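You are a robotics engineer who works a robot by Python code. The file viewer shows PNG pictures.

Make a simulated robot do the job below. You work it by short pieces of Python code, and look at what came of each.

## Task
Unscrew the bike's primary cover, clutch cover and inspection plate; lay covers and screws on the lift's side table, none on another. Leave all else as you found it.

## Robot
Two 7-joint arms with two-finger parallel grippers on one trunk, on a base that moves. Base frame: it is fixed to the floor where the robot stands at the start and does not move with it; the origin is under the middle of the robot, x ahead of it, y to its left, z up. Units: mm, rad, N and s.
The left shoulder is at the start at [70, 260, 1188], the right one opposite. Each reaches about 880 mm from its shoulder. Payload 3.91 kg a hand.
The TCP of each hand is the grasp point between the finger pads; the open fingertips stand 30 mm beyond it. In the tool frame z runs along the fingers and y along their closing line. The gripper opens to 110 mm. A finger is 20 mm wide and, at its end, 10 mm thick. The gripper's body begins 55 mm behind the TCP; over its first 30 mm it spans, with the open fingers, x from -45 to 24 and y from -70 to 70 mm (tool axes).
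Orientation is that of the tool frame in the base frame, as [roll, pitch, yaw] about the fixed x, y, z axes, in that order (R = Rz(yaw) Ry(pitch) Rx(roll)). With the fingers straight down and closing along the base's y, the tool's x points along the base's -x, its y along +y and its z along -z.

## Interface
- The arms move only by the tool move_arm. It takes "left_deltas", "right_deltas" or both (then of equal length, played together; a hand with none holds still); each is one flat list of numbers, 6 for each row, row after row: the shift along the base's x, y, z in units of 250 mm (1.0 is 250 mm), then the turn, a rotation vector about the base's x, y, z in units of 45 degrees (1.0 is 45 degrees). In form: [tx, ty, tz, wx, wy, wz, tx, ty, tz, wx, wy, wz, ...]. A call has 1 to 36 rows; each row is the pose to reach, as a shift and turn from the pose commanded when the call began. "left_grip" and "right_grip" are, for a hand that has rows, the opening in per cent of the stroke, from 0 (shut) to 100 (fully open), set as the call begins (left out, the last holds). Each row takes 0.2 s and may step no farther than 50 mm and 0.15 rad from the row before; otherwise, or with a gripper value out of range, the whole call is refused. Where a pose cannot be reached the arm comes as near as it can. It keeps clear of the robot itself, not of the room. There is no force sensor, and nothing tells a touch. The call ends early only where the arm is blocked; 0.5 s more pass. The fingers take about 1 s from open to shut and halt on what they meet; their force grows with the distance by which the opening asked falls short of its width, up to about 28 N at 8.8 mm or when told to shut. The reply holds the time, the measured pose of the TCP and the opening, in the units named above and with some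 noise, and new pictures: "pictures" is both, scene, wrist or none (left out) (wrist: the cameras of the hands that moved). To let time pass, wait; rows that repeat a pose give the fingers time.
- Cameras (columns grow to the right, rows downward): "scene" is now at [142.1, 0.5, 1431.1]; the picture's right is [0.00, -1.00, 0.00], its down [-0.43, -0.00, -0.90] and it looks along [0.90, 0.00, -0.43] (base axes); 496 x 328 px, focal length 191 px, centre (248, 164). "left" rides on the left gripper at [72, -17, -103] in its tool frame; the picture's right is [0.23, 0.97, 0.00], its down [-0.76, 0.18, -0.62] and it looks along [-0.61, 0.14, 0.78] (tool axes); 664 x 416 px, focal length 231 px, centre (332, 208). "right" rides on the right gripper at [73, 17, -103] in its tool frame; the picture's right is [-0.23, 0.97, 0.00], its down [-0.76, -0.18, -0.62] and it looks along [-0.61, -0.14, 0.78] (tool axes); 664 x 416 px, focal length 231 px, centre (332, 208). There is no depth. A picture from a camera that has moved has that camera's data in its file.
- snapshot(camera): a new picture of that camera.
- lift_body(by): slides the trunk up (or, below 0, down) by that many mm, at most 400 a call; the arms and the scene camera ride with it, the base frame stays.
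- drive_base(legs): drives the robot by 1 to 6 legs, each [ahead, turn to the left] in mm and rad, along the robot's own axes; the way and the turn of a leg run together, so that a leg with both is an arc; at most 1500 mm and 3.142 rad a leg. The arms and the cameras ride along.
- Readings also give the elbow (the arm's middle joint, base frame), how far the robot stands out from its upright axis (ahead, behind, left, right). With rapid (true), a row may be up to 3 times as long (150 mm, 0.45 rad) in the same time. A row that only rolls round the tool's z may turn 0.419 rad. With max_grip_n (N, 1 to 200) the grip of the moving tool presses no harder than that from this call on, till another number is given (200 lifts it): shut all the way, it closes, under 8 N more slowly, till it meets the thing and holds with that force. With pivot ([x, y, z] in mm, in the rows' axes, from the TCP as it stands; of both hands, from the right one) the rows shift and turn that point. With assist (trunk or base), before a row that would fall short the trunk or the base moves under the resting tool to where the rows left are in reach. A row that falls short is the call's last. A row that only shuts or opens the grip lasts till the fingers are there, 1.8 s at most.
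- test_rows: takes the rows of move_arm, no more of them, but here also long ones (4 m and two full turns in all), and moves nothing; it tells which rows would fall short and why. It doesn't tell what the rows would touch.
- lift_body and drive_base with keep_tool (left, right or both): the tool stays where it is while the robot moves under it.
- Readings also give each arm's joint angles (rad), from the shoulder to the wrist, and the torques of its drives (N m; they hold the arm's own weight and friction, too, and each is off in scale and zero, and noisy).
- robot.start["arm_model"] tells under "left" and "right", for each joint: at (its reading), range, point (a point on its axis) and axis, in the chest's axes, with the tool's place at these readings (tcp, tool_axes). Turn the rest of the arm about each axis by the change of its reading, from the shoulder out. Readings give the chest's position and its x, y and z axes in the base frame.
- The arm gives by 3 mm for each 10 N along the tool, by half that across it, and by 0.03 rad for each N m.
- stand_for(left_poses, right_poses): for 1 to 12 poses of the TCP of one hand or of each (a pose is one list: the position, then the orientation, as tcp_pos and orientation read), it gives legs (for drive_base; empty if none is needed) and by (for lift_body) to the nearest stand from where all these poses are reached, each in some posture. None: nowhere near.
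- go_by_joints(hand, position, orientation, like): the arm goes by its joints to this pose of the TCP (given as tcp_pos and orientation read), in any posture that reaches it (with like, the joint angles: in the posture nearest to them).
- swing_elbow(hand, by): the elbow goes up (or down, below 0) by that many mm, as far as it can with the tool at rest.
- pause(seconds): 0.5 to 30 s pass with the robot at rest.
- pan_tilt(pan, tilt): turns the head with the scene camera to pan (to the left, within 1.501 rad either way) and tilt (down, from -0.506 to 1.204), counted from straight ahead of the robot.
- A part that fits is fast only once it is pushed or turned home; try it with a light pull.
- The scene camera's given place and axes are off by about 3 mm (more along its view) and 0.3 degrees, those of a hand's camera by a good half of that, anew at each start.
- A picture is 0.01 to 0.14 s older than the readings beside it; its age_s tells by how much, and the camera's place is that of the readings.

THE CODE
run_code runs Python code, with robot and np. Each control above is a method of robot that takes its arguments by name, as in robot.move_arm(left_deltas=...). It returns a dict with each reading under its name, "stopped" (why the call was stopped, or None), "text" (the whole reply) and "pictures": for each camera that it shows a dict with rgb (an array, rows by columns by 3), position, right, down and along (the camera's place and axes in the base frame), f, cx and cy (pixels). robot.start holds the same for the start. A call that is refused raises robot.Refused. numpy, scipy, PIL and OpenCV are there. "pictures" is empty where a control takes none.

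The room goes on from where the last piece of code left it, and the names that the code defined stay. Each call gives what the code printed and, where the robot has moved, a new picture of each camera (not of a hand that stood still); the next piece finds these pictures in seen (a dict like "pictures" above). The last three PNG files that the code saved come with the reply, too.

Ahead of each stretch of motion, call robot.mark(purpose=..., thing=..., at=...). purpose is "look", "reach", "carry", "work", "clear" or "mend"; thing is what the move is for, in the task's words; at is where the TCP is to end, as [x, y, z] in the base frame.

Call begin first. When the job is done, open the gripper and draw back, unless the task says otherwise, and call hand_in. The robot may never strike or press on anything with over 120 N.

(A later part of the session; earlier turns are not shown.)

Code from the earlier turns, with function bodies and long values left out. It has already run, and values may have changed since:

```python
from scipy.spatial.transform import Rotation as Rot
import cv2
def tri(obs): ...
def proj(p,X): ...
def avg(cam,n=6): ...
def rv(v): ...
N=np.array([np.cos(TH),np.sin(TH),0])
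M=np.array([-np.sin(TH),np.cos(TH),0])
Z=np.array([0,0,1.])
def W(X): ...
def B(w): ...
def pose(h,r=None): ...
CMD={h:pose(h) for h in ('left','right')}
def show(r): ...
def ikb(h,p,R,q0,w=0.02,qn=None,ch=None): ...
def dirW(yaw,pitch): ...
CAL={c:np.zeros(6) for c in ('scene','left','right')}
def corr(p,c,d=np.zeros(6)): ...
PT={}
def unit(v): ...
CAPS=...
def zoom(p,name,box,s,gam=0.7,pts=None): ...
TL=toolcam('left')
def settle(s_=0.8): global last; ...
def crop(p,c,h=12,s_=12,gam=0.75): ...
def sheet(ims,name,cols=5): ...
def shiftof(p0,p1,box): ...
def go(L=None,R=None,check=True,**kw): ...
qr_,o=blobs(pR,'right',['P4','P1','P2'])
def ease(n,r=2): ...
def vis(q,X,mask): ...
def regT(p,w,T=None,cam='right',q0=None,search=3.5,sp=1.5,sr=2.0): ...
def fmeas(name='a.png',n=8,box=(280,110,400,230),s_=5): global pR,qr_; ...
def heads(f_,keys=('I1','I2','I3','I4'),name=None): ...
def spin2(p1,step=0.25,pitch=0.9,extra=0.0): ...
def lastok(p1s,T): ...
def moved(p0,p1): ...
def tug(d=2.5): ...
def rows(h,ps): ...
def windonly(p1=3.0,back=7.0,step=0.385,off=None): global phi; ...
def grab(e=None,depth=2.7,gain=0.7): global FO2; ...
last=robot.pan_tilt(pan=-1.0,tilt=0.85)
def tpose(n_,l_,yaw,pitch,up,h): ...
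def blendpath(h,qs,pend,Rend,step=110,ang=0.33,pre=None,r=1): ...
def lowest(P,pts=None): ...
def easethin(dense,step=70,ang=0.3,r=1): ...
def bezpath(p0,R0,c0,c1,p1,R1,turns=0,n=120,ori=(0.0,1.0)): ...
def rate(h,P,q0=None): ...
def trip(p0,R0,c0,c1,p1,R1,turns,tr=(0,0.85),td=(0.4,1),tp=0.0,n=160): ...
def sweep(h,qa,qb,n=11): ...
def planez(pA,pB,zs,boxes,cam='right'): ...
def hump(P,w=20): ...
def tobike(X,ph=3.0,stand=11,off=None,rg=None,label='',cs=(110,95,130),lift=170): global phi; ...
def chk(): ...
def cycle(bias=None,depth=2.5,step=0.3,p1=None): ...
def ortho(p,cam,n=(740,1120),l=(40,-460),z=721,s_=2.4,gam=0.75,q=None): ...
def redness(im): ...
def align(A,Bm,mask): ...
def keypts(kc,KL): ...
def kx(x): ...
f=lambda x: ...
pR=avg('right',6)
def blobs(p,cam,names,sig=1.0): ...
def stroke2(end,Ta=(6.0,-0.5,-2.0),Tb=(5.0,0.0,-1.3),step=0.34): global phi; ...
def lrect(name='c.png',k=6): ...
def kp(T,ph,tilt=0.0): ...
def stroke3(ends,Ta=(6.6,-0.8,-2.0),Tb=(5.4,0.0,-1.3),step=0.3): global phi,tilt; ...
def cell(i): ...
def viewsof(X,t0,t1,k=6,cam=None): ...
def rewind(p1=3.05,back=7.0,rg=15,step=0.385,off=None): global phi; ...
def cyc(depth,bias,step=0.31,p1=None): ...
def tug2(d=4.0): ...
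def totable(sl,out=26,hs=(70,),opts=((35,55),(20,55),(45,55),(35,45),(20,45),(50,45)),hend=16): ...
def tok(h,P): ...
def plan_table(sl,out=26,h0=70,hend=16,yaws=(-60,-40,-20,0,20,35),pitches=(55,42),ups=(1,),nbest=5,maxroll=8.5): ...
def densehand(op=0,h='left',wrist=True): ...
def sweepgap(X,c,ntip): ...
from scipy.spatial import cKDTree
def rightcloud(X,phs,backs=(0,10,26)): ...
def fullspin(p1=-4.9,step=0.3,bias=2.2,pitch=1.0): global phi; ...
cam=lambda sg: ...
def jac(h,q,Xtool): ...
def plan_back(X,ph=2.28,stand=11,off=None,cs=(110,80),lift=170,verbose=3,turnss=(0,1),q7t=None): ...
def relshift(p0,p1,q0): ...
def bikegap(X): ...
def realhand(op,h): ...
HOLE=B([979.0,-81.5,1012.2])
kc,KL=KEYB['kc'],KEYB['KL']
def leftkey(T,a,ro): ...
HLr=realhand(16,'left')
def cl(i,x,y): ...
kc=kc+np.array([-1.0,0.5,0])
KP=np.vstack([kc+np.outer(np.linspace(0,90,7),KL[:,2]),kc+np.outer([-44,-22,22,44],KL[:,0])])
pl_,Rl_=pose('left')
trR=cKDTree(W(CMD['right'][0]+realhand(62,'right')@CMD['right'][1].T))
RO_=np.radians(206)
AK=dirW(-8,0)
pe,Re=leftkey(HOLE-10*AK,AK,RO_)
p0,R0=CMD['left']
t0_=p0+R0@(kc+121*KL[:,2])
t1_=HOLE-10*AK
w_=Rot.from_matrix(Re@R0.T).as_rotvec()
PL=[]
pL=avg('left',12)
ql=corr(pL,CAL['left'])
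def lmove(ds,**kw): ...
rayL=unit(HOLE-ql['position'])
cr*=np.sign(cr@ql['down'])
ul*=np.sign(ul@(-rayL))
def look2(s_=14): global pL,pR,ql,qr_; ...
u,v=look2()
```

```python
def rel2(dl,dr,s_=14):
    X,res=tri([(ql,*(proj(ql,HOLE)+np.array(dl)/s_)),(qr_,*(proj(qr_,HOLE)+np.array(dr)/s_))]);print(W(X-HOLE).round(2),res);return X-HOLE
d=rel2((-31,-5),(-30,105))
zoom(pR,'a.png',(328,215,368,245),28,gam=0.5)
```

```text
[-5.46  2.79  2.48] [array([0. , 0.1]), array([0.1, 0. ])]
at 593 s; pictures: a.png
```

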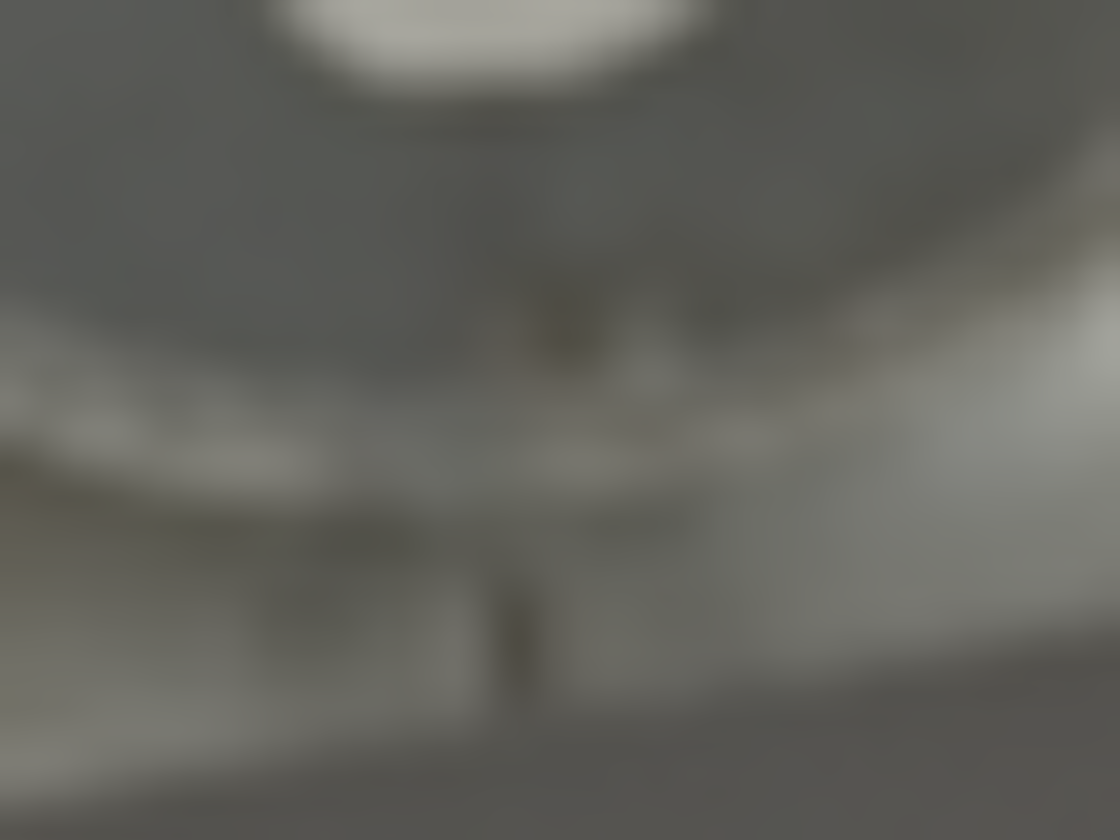

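```python
lmove([B([2,-2.0,-2.6]),B([4.2,-2.5,-2.7])]);settle(0.5)
u,v=look2(16)
```

```text
centres [474.91 186.83] [348.7  227.69] left tq [24.42, 2.27, 8.27, -2.6, 0.81, 0.07, 0.02] err [-0.2  1.9 -1.2]
at 595 s; pictures: scene, left, b.png
```

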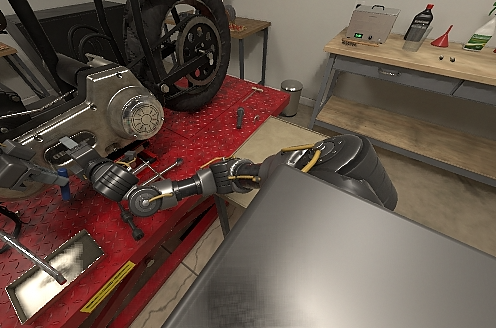

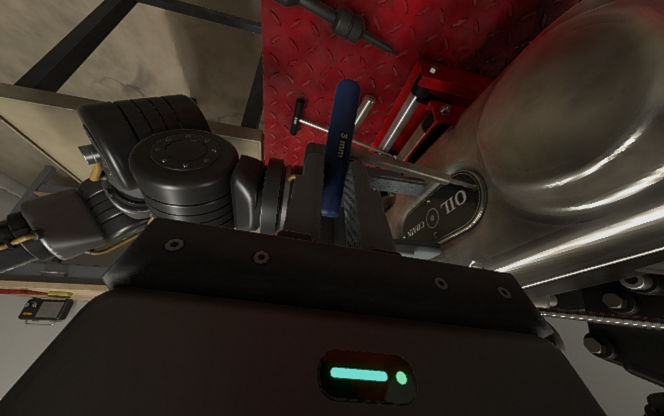

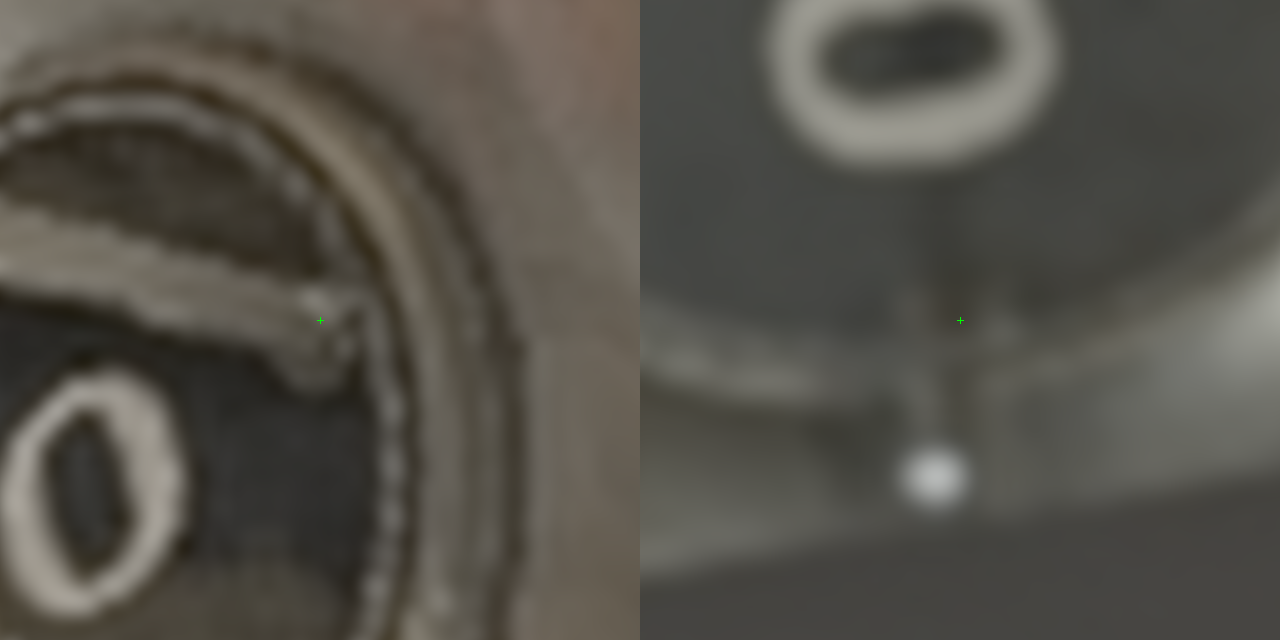

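```python
robot.mark(purpose='work',thing='inspection plate: hook it out by its screw hole',at=(CMD['left'][0]+5*AK).tolist())
pL0=pL;u0=u
lmove([0.3*cr+1.7*AK,0.3*cr+3.4*AK,0.3*cr+5*AK]);settle(0.5)
u,v=look2(16)
J=jac('left',last['left_joint angles'],kc+121*KL[:,2]);dt=np.array(last['left_joint torques'])-np.array([24.42,2.27,8.27,-2.6,0.81,0.07,0.02]);print(W(np.linalg.lstsq(J,dt,rcond=None)[0]).round(1))
print(shiftof(pL0,pL,(420,195,470,240)))
```

```text
centres [472.56 185.02] [349.04 227.11] left tq [25.41, 2.3, 7.92, -3.9, 1.29, -0.51, -0.05] err [-1.2  1.   0.7]
[ 3.7 -1.1  0.1]
(array([-1.608, -2.035]), 0.9807983276883441)
at 596 s; pictures: scene, left, b.png
```

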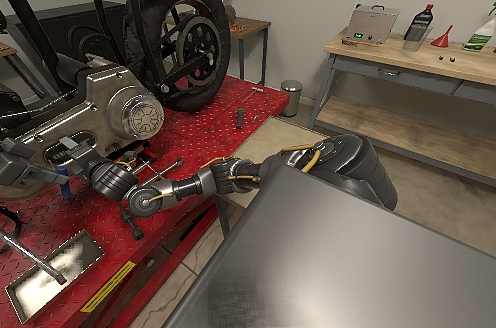

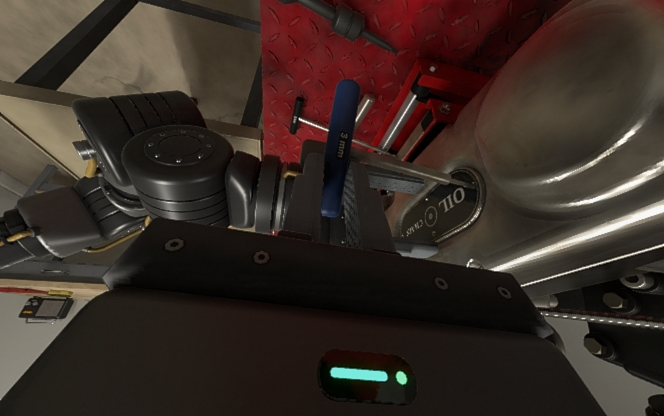

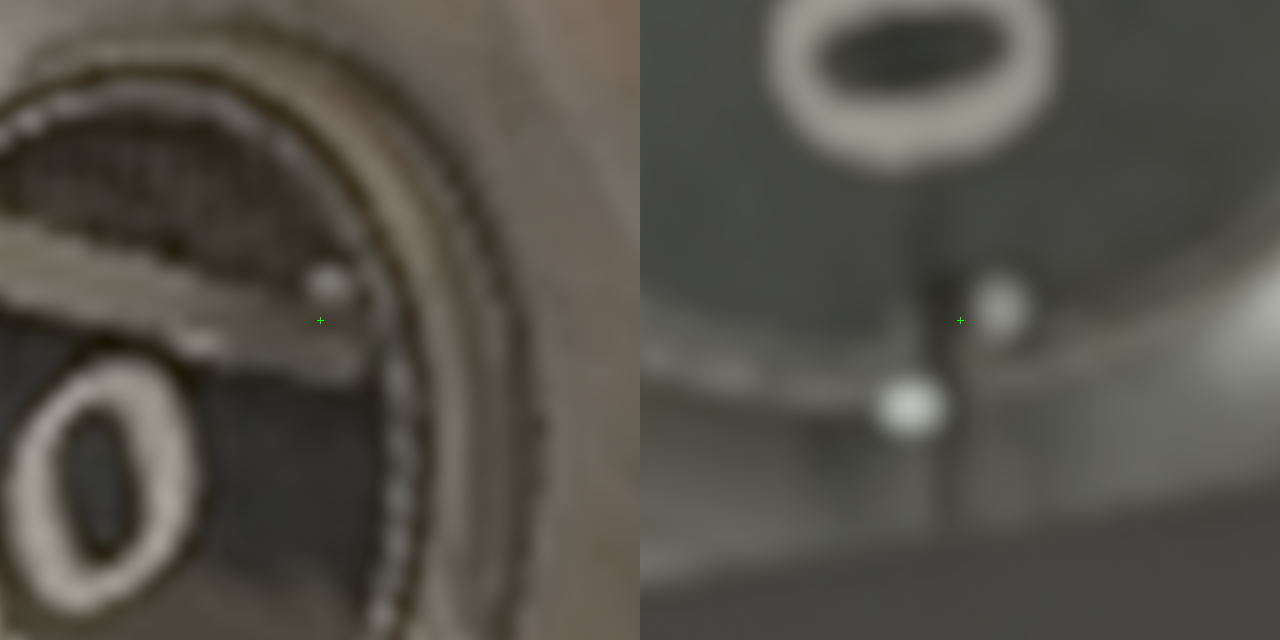

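```python
d=rel2((22,25),(-37,0),16)
def ldrag(ds):
    pa_=pL;lmove(ds);settle(0.5);u,v=look2(16)
    dt=np.array(last['left_joint torques'])-np.array([24.42,2.27,8.27,-2.6,0.81,0.07,0.02]);print('force',W(np.linalg.lstsq(J,dt,rcond=None)[0]).round(1),'plate shift in left view',shiftof(pa_,pL,(420,195,470,240)))
ldrag([B([0,-0.3,-1.0]),B([0,-0.6,-2.0]),B([0,-0.8,-2.8])])
```

```text
[0.56 0.23 1.78] [array([0. , 0.2]), array([0.2, 0.1])]
centres [472.79 185.57] [348.79 227.6 ] left tq [24.5, 2.08, 8.16, -2.8, 0.81, 0.05, 0.03] err [0.8 2.4 1.5]
force [ 0.4 -0.2 -0.1] plate shift in left view (array([-0.02 ,  1.478]), 0.9759122002912967)
at 597 s; pictures: scene, b.png
```

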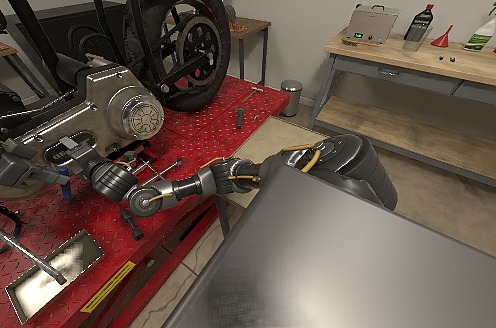

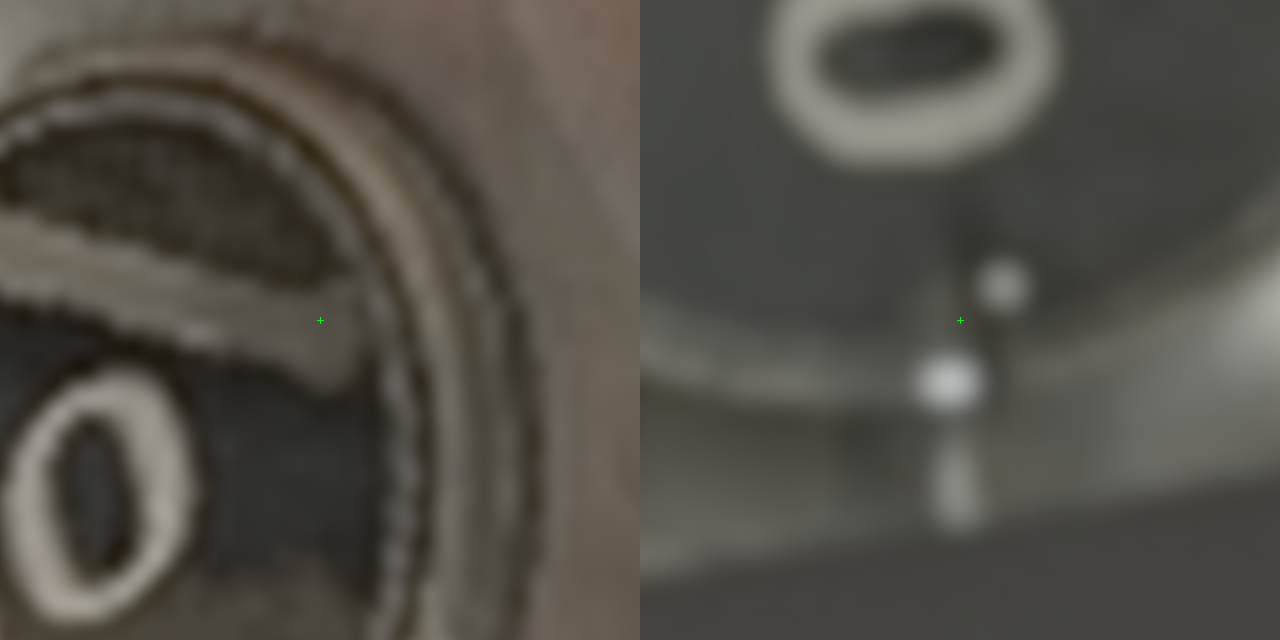

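```python
ldrag([1.5*AK,3.0*AK])
```

```text
centres [470.66 183.57] [348.68 227.65] left tq [24.58, 1.69, 8.09, -2.72, 0.84, 0.11, 0.0] err [-0.4  2.3  1.7]
force [ 0.3 -0.6 -0.1] plate shift in left view (array([-2.55 , -0.251]), 0.9723568149721271)
at 599 s; pictures: scene, left, b.png
```

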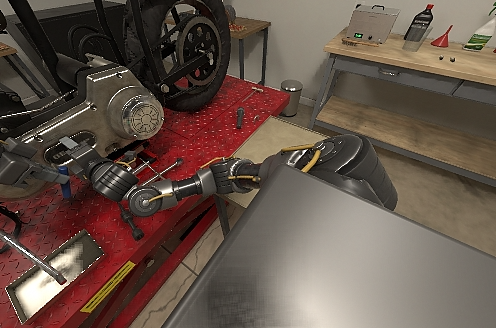

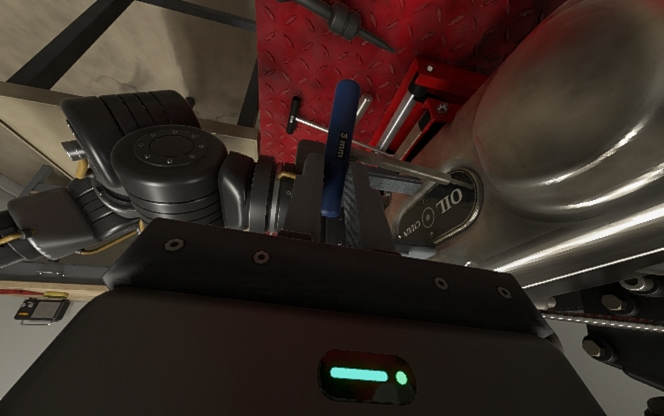

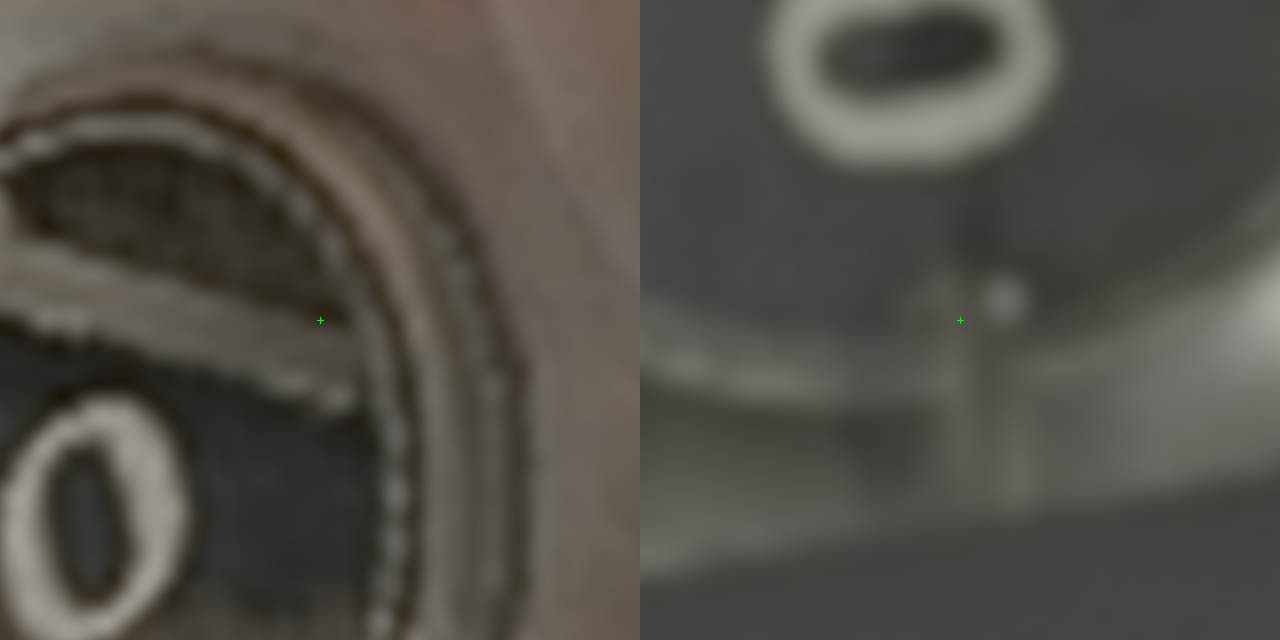

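```python
def ltip(): return CMD['left'][0]+CMD['left'][1]@(kc+121*KL[:,2])
def lk(T,yaw,ro): return leftkey(T,dirW(yaw,0),np.radians(ro))
TK=ltip();pr_,Rr_=CMD['right']
PL=[lk(TK-M*s_,-8-4*t,206+4*t) for s_,t in ((1.5,0.35),(3,0.7),(4.5,1))]
PL+=[lk(TK-M*4.5-N*d,-12,210) for d in (1.5,3,4.5,6,7.5,9)]
print([round(bikegap(W(p+HLr@R.T)).min()) for p,R in PL])
go(L=PL,R=[(pr_+1.1*N,Rr_)]+[(pr_+2.2*N,Rr_)]*8,quiet=True);settle(0.5)
pR=avg('right',12);pL=avg('left',12)
dt=np.array(last['left_joint torques'])-np.array([24.42,2.27,8.27,-2.6,0.81,0.07,0.02]);print('force',W(np.linalg.lstsq(J,dt,rcond=None)[0]).round(1));show(last)
zoom(pR,'a.png',(250,40,430,250),4.5);zoom(pL,'b.png',(380,140,520,270),7)
```

```text
[29, 27, 25, 27, 28, 29, 31, 32, 34]
force [ 1.  -0.1 -0.9]
t=601.3 stopped=None
 left W=[ 853.5  -61.4 1050.9] err=[ 1.1  1.  -0.4] rot=[-0.     0.003 -0.   ] grip=15.3 q=[ 1.86 -0.04 -1.73  1.04 -1.23  0.42  1.12]
 right W=[ 945.9 -139.7 1010.1] err=[ 1.2  0.  -0.8] rot=[-0.014  0.004  0.003] grip=63.0 q=[ 0.78  0.27 -1.11  1.65  0.93 -0.81 -1.31]
at 601 s; pictures: scene, left, a.png, b.png
```

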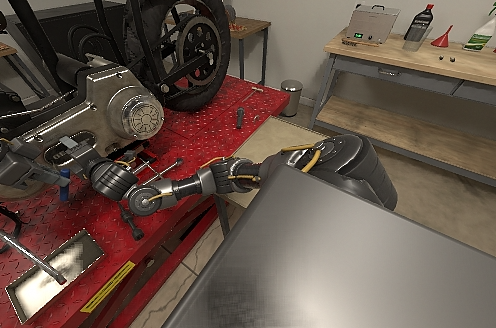

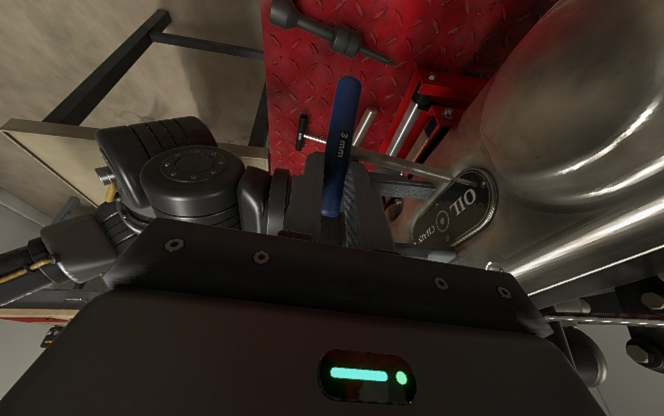

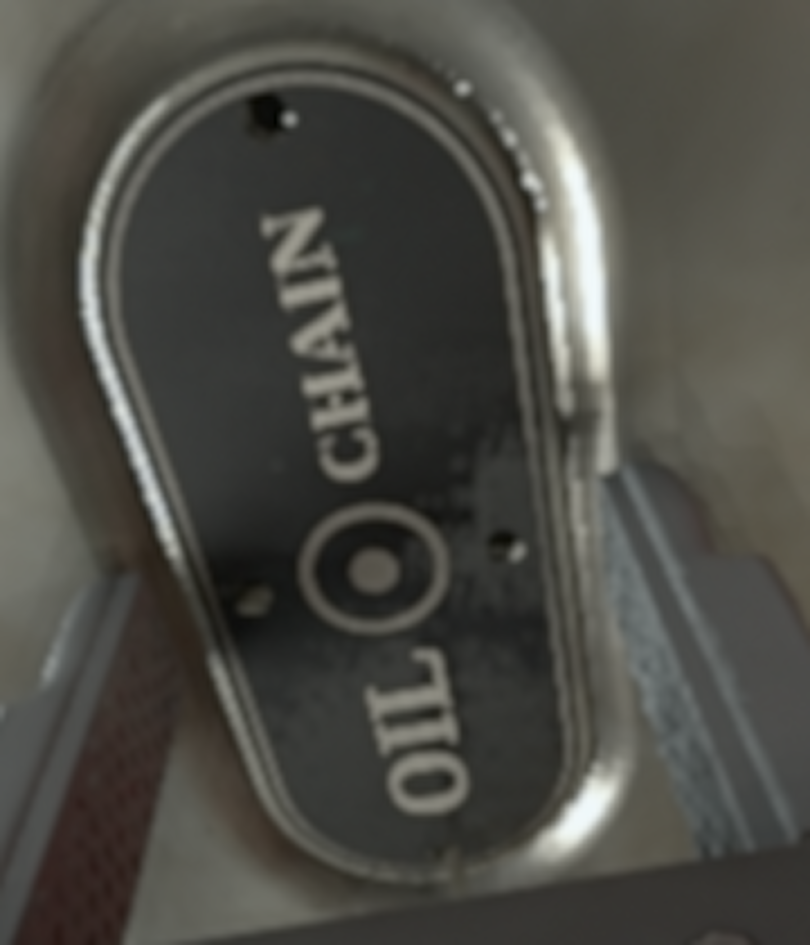

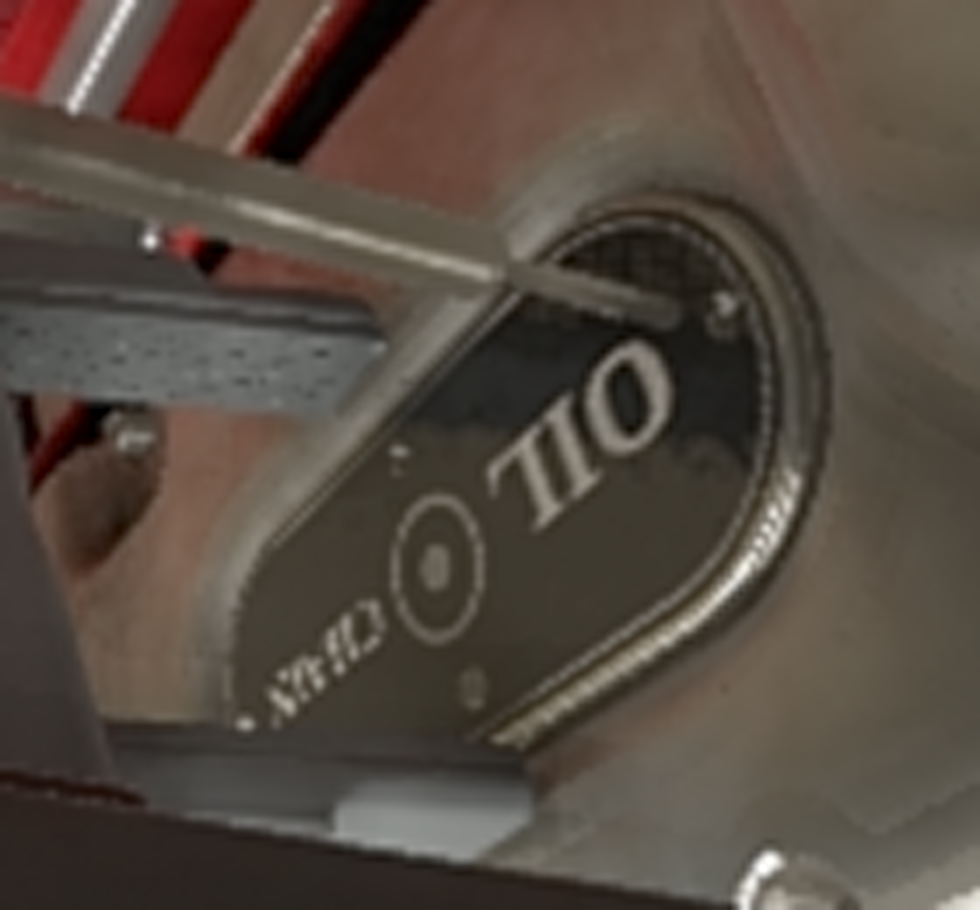

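```python
trR=cKDTree(W(CMD['right'][0]+realhand(62,'right')@CMD['right'][1].T));out=[]
def leanpose(T,th,az,ro):
    """key leaning by th, handle toward azimuth az (0 = left, 90 = up)"""
    h_=np.cos(np.radians(az))*M+np.sin(np.radians(az))*Z
    p,R=leftkey(T,N,np.radians(ro));Q=rv(np.cross(h_,N)*np.radians(th));return T+Q@(p-T),Q@R
for az in range(-90,100,22):
    best=[]
    for ro in range(90,260,10):
        g=[];q=np.array(last['left_joint angles'])
        for th in (8,23,38):
            p,R=leanpose(HOLE+3*N,th,az,ro);X=W(p+HLr@R.T);K_=W(p+KP@R.T);q,e_,er=ikb('left',p,R,q,w=0.01)
            g.append(min(bikegap(X).min(),trR.query(np.vstack([X,K_]))[0].min()+4) if e_<1 and er<0.01 else -99)
        best.append((round(min(g)),ro,np.round(g),q.round(2),np.round(np.degrees(np.arccos(abs((R@KL[:,0])@(np.cos(np.radians(az+90))*M+np.sin(np.radians(az+90))*Z)))))))
    best.sort(key=lambda t:-t[0]);print(az,best[0],best[1][:3])
```

```text
-90 (9, 140, array([ 9., 10., 21.]), array([ 0.94,  0.32, -1.34,  1.24,  0.07,  0.51,  0.51]), np.float64(51.0)) (9, 170, array([ 9.,  9., 11.]))
-68 (12, 130, array([12., 15., 16.]), array([ 1.05,  0.22, -1.36,  0.82, -0.09,  1.12,  0.57]), np.float64(20.0)) (12, 140, array([12., 19., 17.]))
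-46 (12, 150, array([12., 26., 15.]), array([ 1.28,  0.39, -1.52,  1.12, -0.33,  0.84,  0.67]), np.float64(17.0)) (10, 140, array([13., 20., 10.]))
-24 (10, 210, array([10., 19., 23.]), array([ 1.8 ,  0.19, -1.73,  1.4 , -1.02,  0.14,  0.97]), np.float64(54.0)) (6, 220, array([ 6., 15., 26.]))
-2 (9, 220, array([ 9., 21., 14.]), array([ 1.94, -0.08, -1.91,  1.  , -1.24,  0.52,  0.8 ]), np.float64(42.0)) (2, 210, array([11., 28.,  2.]))
20 (7, 100, array([11., 17.,  7.]), array([ 1.01,  0.16, -0.94,  0.69, -0.51,  1.4 ,  1.28]), np.float64(80.0)) (6, 90, array([8., 7., 6.]))
42 (10, 100, array([12., 10., 18.]), array([ 0.81,  0.21, -0.62,  1.15, -0.59,  0.83,  1.43]), np.float64(59.0)) (8, 90, array([ 9.,  8., 32.]))
64 (10, 90, array([10., 16., 12.]), array([ 0.57,  0.07, -0.42,  1.49, -0.44,  0.33,  1.47]), np.float64(28.0)) (8, 100, array([10., 18.,  8.]))
86 (10, 90, array([10., 10., 15.]), array([ 0.5 , -0.03, -0.48,  1.65, -0.25, -0.01,  1.32]), np.float64(11.0)) (9, 100, array([ 9., 11., 10.]))
at 601 s; pictures: none, as the robot has not moved
```

```python
zoom(pL,'a.png',(300,65,500,230),6,gam=0.55,pts=[proj(TL,x) for x in keypts(kc,KL)])
zoom(pL0,'c.png',(300,65,500,230),6,gam=0.55,pts=[proj(TL,x) for x in keypts(kc,KL)])
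```

```text
at 601 s; pictures: a.png, c.png
```

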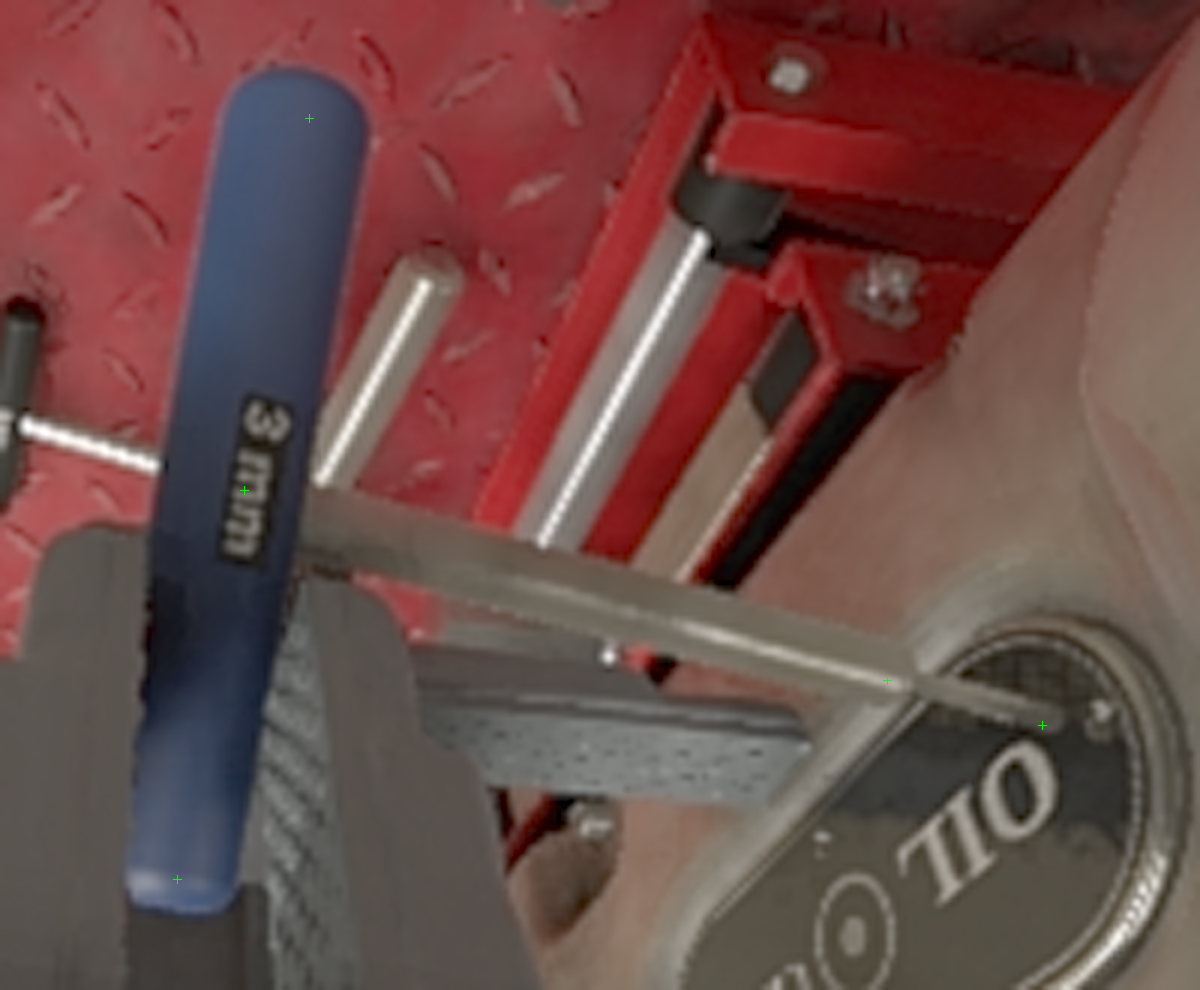

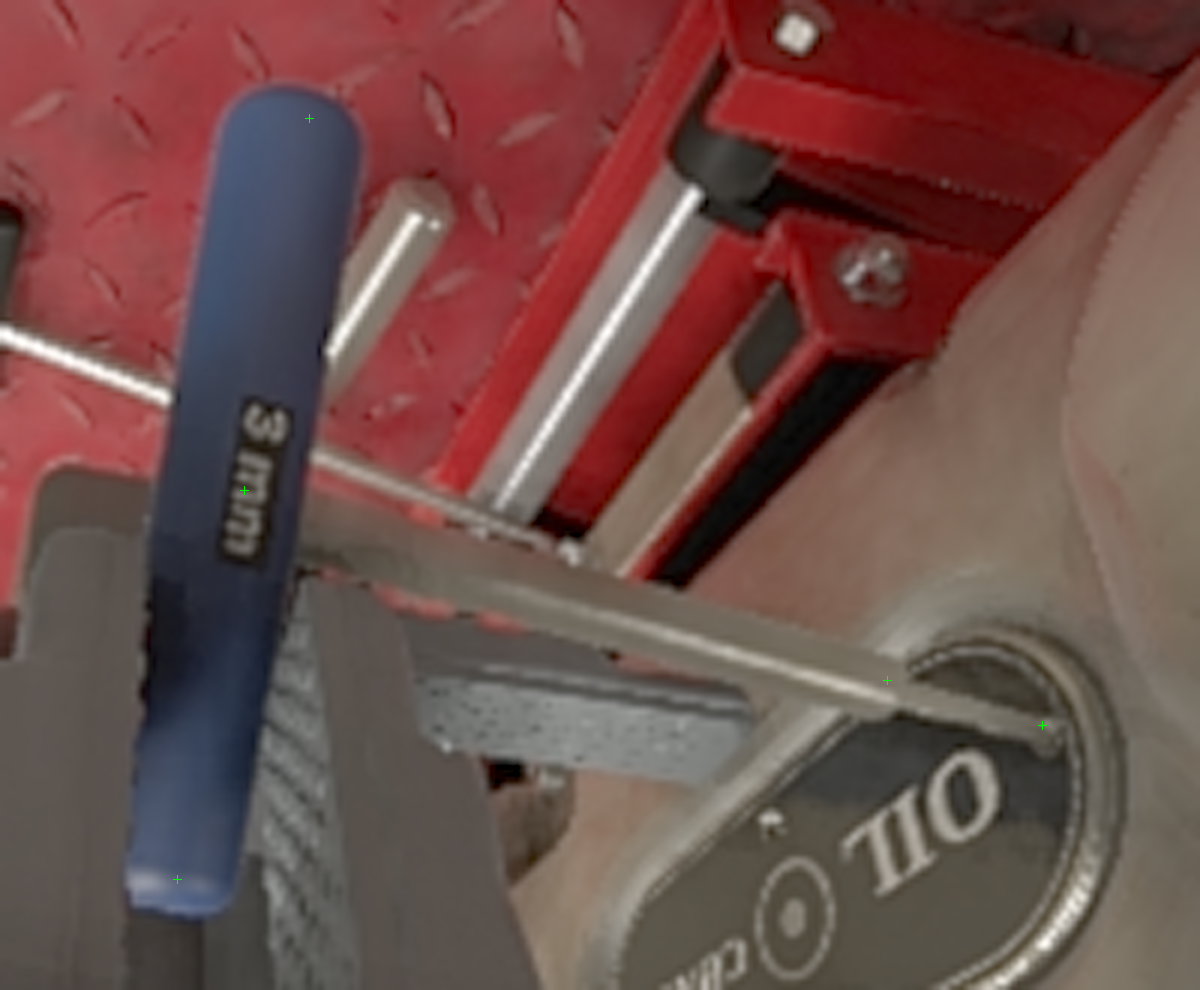

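```python
AZ=-24;ROK=208
T1=TK-7.5*AK-2.0*M
p,R=leanpose(T1,9,AZ,ROK);AK2=R@KL[:,2]
go(L=[leanpose(T1-2*N,10,AZ*0.5,ROK+1),(p,R)],quiet=True);settle(0.5)
u,v=look2(16)
```

```text
Traceback (most recent call last):
  File "code306", line 4, in <module>
    go(L=[leanpose(T1-2*N,10,AZ*0.5,ROK+1),(p,R)],quiet=True);settle(0.5)
    ~~^^^^^^^^^^^^^^^^^^^^^^^^^^^^^^^^^^^^^^^^^^^^^^^^^^^^^^^
  File "code134", line 12, in go
    return _go(L=L,R=R,**kw)
  File "code91", line 15, in go
    r=robot.move_arm(**a,**kw);last=r
Refused: row 1 steps farther than a row can; nothing moved
at 601 s; pictures: scene
```

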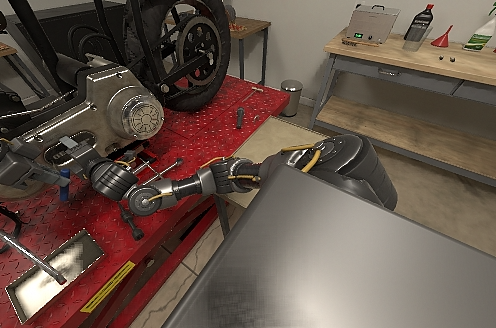

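```python
for P_ in (leanpose(T1-2*N,10,AZ*0.5,ROK+1),(p,R)):
    print(W(P_[0]-CMD['left'][0]),W(Rot.from_matrix(P_[1]@CMD['left'][1].T).as_rotvec()),W(P_[1]@KL[:,2]))
print(W(CMD['left'][1]@KL[:,2]),W(TK),W(ltip()),AK,W(dirW(-8,0)))
```

```text
[ -5.083 -22.498  -4.737] [-0.024 -0.034  0.222] [0.999 0.013 0.036]
[ -4.142 -25.183  -8.402] [-0.047 -0.06   0.248] [0.997 0.04  0.063]
[ 0.978 -0.208 -0.   ] [ 986.497  -87.552 1007.78 ] [ 977.497  -92.052 1007.78 ] [ 0.99  -0.139 -0.   ] [ 0.948 -0.317 -0.   ]
at 601 s; pictures: none, as the robot has not moved
```

```python
def leanpose(T,th,az,ro):
    h_=np.cos(np.radians(az))*M+np.sin(np.radians(az))*Z
    p,R=leftkey(T,[1.0,0,0],np.radians(ro));Q=rv(np.cross(h_,N)*np.radians(th));return T+Q@(p-T),Q@R
for az in (-70,-55,-40,-24,-10):
    best=[]
    for ro in range(120,250,8):
        g=[];q=np.array(last['left_joint angles'])
        for th in (8,22,36):
            p,R=leanpose(HOLE+3*N,th,az,ro);X=W(p+HLr@R.T);K_=W(p+KP@R.T);q,e_,er=ikb('left',p,R,q,w=0.01)
            g.append(min(bikegap(X).min(),trR.query(np.vstack([X,K_]))[0].min()+4) if e_<1 and er<0.01 else -99)
        best.append((round(min(g)),ro,np.round(g),q.round(2)))
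    best.sort(key=lambda t:-t[0]);print(az,best[0],[b[:3] for b in best if b[1] in (208,216,224,232)])
```

```text
-70 (16, 144, array([17., 32., 16.]), array([ 1.19,  0.36, -1.44,  1.07, -0.33,  0.85,  0.52])) [(8, 208, array([ 8., 15., 28.])), (8, 232, array([ 8., 11., 11.])), (7, 224, array([ 7., 11.,  7.])), (5, 216, array([ 5., 14., 20.]))]
-55 (11, 208, array([11., 24., 28.]), array([ 1.71,  0.25, -1.75,  1.62, -0.85, -0.24,  1.01])) [(11, 208, array([11., 24., 28.])), (9, 216, array([ 9., 19., 38.])), (8, 232, array([ 8.,  9., 18.])), (7, 224, array([ 7., 16., 33.]))]
-40 (13, 208, array([15., 34., 13.]), array([ 1.75,  0.25, -1.74,  1.51, -0.91,  0.  ,  0.88])) [(13, 208, array([15., 34., 13.])), (11, 216, array([11., 29., 33.])), (11, 224, array([11., 23., 36.])), (9, 232, array([ 9., 18., 39.]))]
-24 (12, 224, array([12., 32., 12.]), array([ 1.9 ,  0.07, -1.86,  1.38, -1.1 ,  0.1 ,  0.9 ])) [(12, 224, array([12., 32., 12.])), (11, 232, array([11., 28., 23.])), (7, 216, array([15., 24.,  7.])), (4, 208, array([19., 20.,  4.]))]
-10 (13, 232, array([13., 30., 20.]), array([ 2.05, -0.11, -2.12,  1.24, -1.03,  0.39,  0.9 ])) [(13, 232, array([13., 30., 20.])), (9, 224, array([15., 30.,  9.])), (1, 216, array([19., 16.,  1.])), (-7, 208, array([20., 10., -7.]))]
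at 601 s; pictures: none, as the robot has not moved
```

```python
AZ=-42;ROK=212
T1=TK-7.5*AK-2.0*M
p,R=leanpose(T1,9,AZ,ROK);AK2=R@KL[:,2]
go(L=[leanpose((ltip()+T1)/2-1*N,10,AZ*0.5,ROK-1),(p,R),(p,R)],quiet=True);settle(0.5)
u,v=look2(16)
```

```text
centres [477.11 185.29] [346.56 231.81] left tq [22.0, 0.38, 8.1, -2.43, 1.23, -0.12, 0.04] err [-0.2  0.6  1.6]
at 603 s; pictures: scene, left, b.png
```

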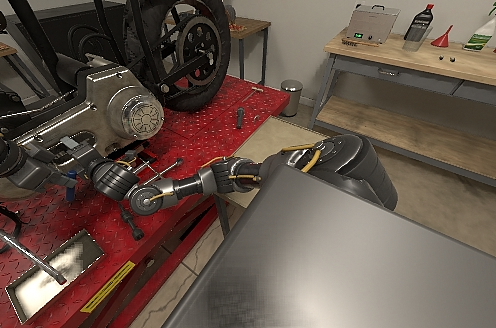

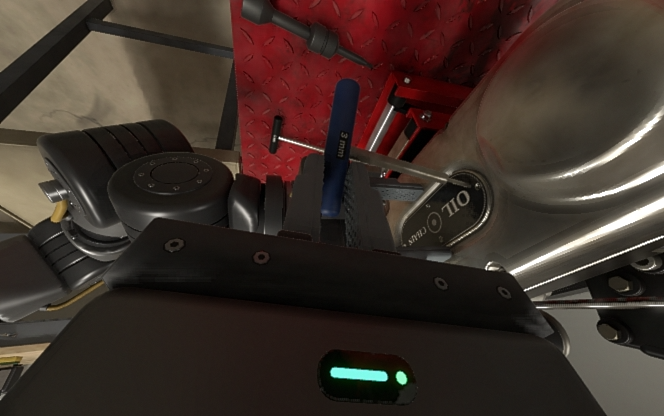

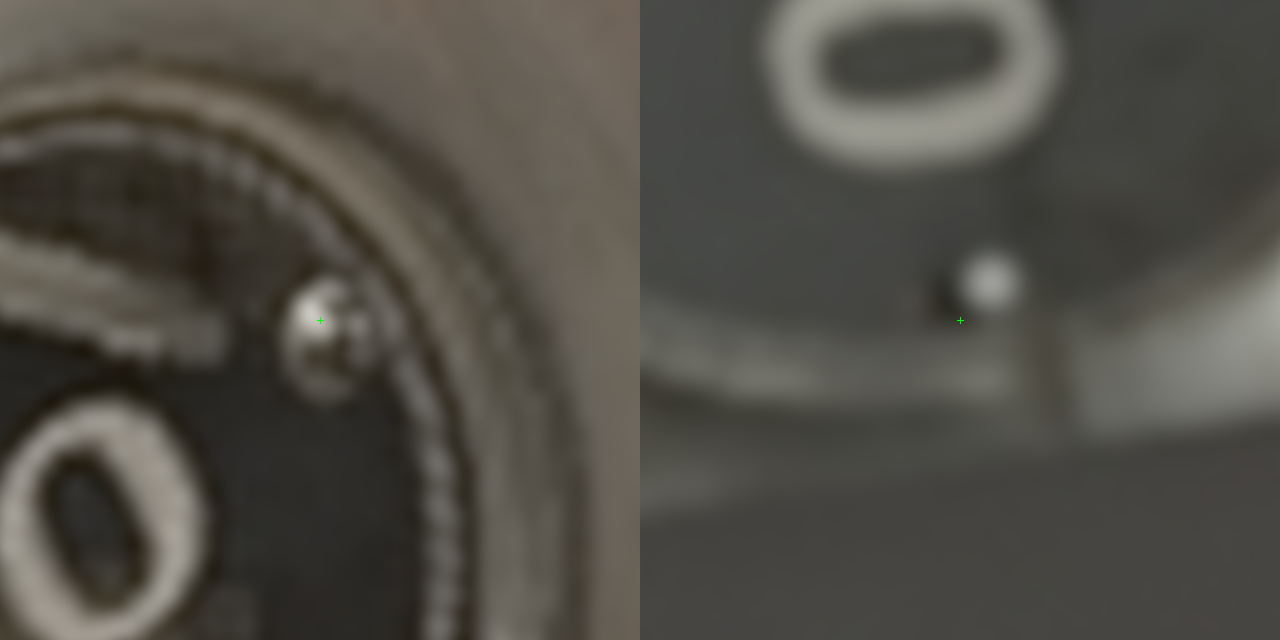

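```python
d=rel2((-122,0),(68,12),16)
mv=-d-1.0*AK2;lat_=mv-N*(mv@N)
lmove([0.7*lat_+N*min(0,mv@N),mv]);settle(0.5);u,v=look2(16);TQ0=np.array(last['left_joint torques'])
```

```text
[-3.89 -2.86 -2.95] [array([-0.3, -1. ]), array([-1. , -0.4])]
centres [471.97 184.54] [348.73 230.16] left tq [22.94, 2.18, 8.14, -2.94, 0.96, -0.21, 0.01] err [0.7 2.  0.8]
at 604 s; pictures: scene, left, b.png
```

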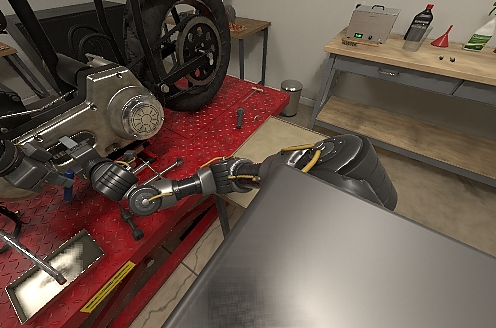

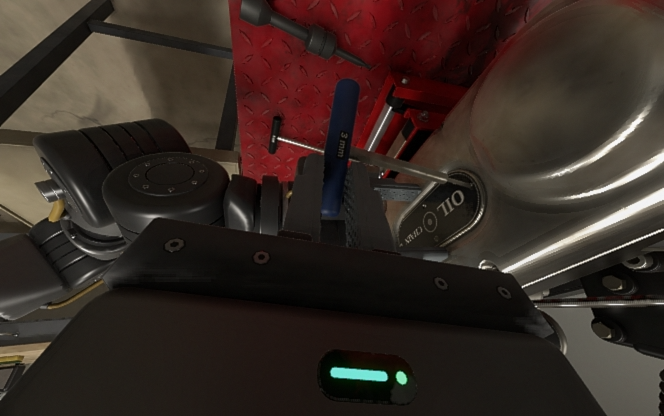

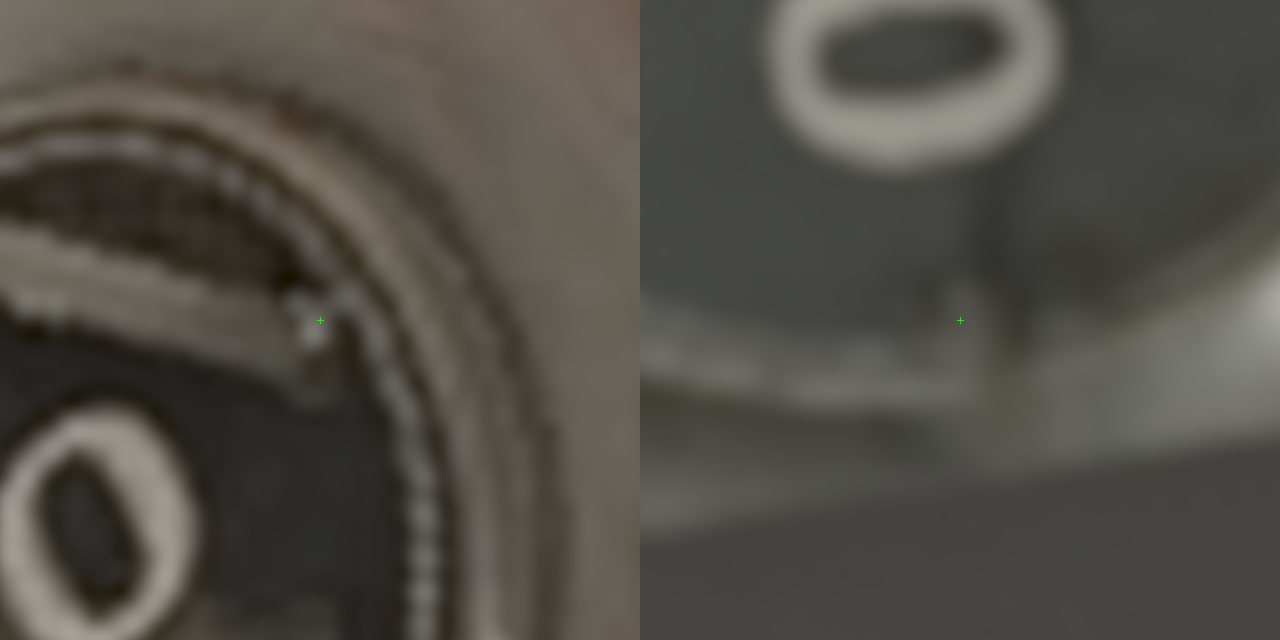

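```python
def lforce():
    J=jac('left',last['left_joint angles'],kc+121*KL[:,2]);return W(np.linalg.lstsq(J,np.array(last['left_joint torques'])-TQ0,rcond=None)[0]).round(1)
c0=B([0,0.5,0.9]);TM=ltip()+c0+1.0*AK2     # commanded tip when the real one is at the mouth
lmove([c0,c0+2.5*AK2,c0+5*AK2]);print(lforce())
if np.linalg.norm(lforce())<2.5:
    lmove([3*AK2,6*AK2]);print(lforce())
u,v=look2(16)
```

```text
[ 0.4 -0.9 -0.4]
[-0.3 -0.8  0.9]
centres [459.5  182.75] [348.56 230.28] left tq [23.95, 1.08, 7.98, -2.99, 1.17, -0.19, 0.04] err [0.7 1.7 0.1]
at 606 s; pictures: scene, left, b.png
```

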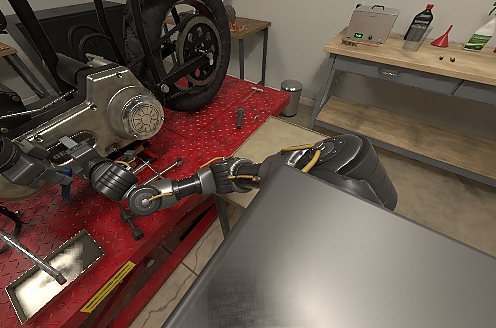

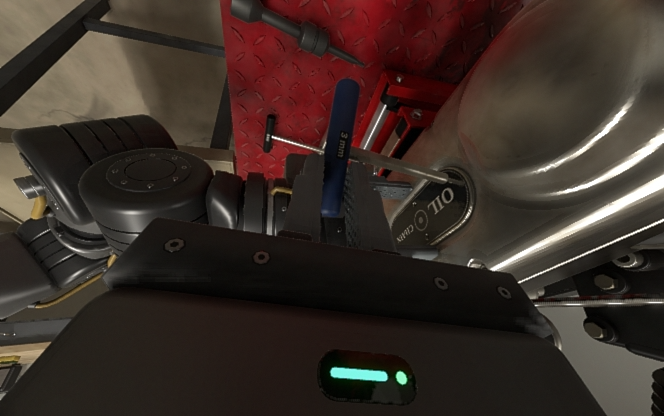

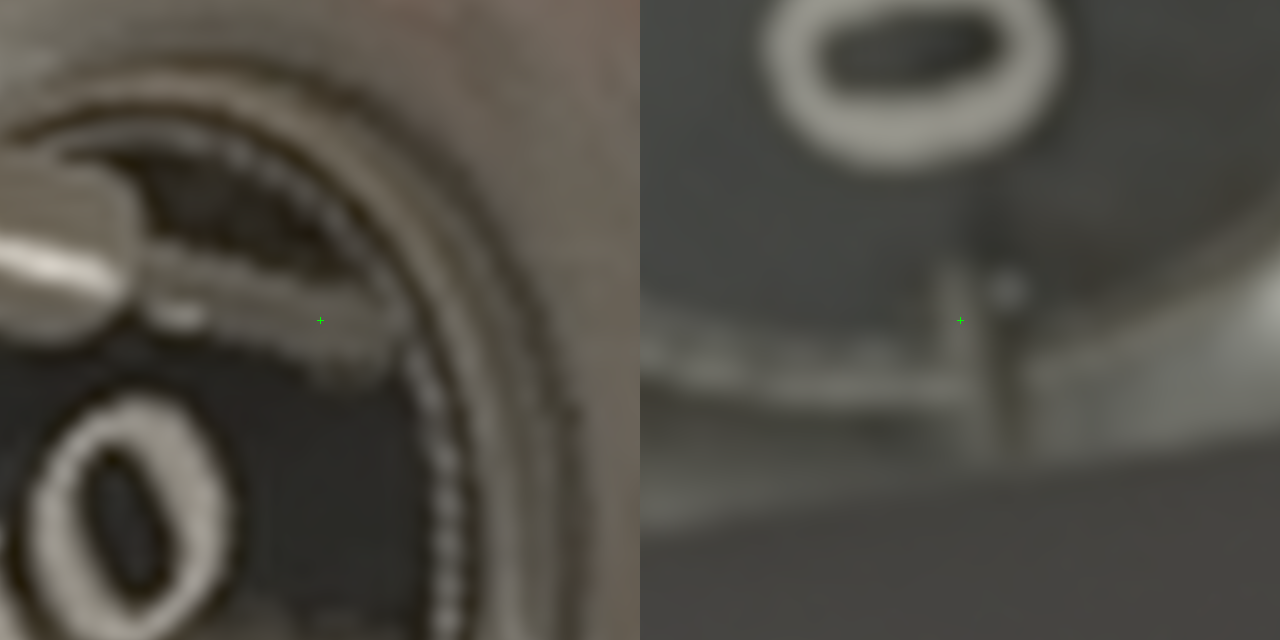

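```python
PIV=TM+2.5*AK2;DEP=7.5;TH=9
def lpose(th,dep,piv=None):
    piv=PIV if piv is None else piv
    p,R=leanpose(piv,th,AZ,ROK);return p+dep*(R@KL[:,2]),R
pK0=pL
def keyshift():
    global pL
    pL=avg('left',10);a=shiftof(pK0,pL,(405,166,432,176)) if False else None
    g0=np.asarray(pK0['rgb'],np.float32);g1=np.asarray(pL['rgb'],np.float32)
    bl=lambda g:cv2.GaussianBlur(np.clip((g[...,2]-g[...,0])/(g.sum(2)+30),0,0.2),(0,0),1)[70:125,325:375]
    Wm=np.eye(2,3,dtype=np.float32);cc,Wm=cv2.findTransformECC(bl(g0),bl(g1),Wm,cv2.MOTION_TRANSLATION,(3,50,1e-5),None,1)
    p,R=pose('left');print('th',TH,'bar end shift',Wm[:,2].round(2),'rot err',W(Rot.from_matrix(R@CMD['left'][1].T).as_rotvec()).round(3),'pos err',W(p-CMD['left'][0]).round(1),'tq',last['left_joint torques'])
    return crop(pL,(450,182),30,7,gam=0.6)
ims=[keyshift()]
for th in (15,21):
    go(L=[lpose((TH+th)/2,DEP),lpose(th,DEP)],quiet=True);TH=th;ims.append(keyshift())
sheet(ims,'a.png',3)
```

```text
th 9 bar end shift [ 0.01 -0.02] rot err [-0.001  0.005 -0.005] pos err [0.7 1.7 0.1] tq [23.95, 1.08, 7.98, -2.99, 1.17, -0.19, 0.04]
th 15 bar end shift [ 0.24 -0.18] rot err [ 0.001 -0.001 -0.005] pos err [0.5 1.2 1.6] tq [24.36, 1.28, 8.38, -2.99, 0.75, -0.22, 0.02]
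th 21 bar end shift [ 0.47 -0.09] rot err [-0.006  0.001  0.003] pos err [-0.8  1.1  1.1] tq [23.57, 1.26, 8.73, -2.94, 0.84, -0.13, -0.01]
at 608 s; pictures: scene, left, a.png
```

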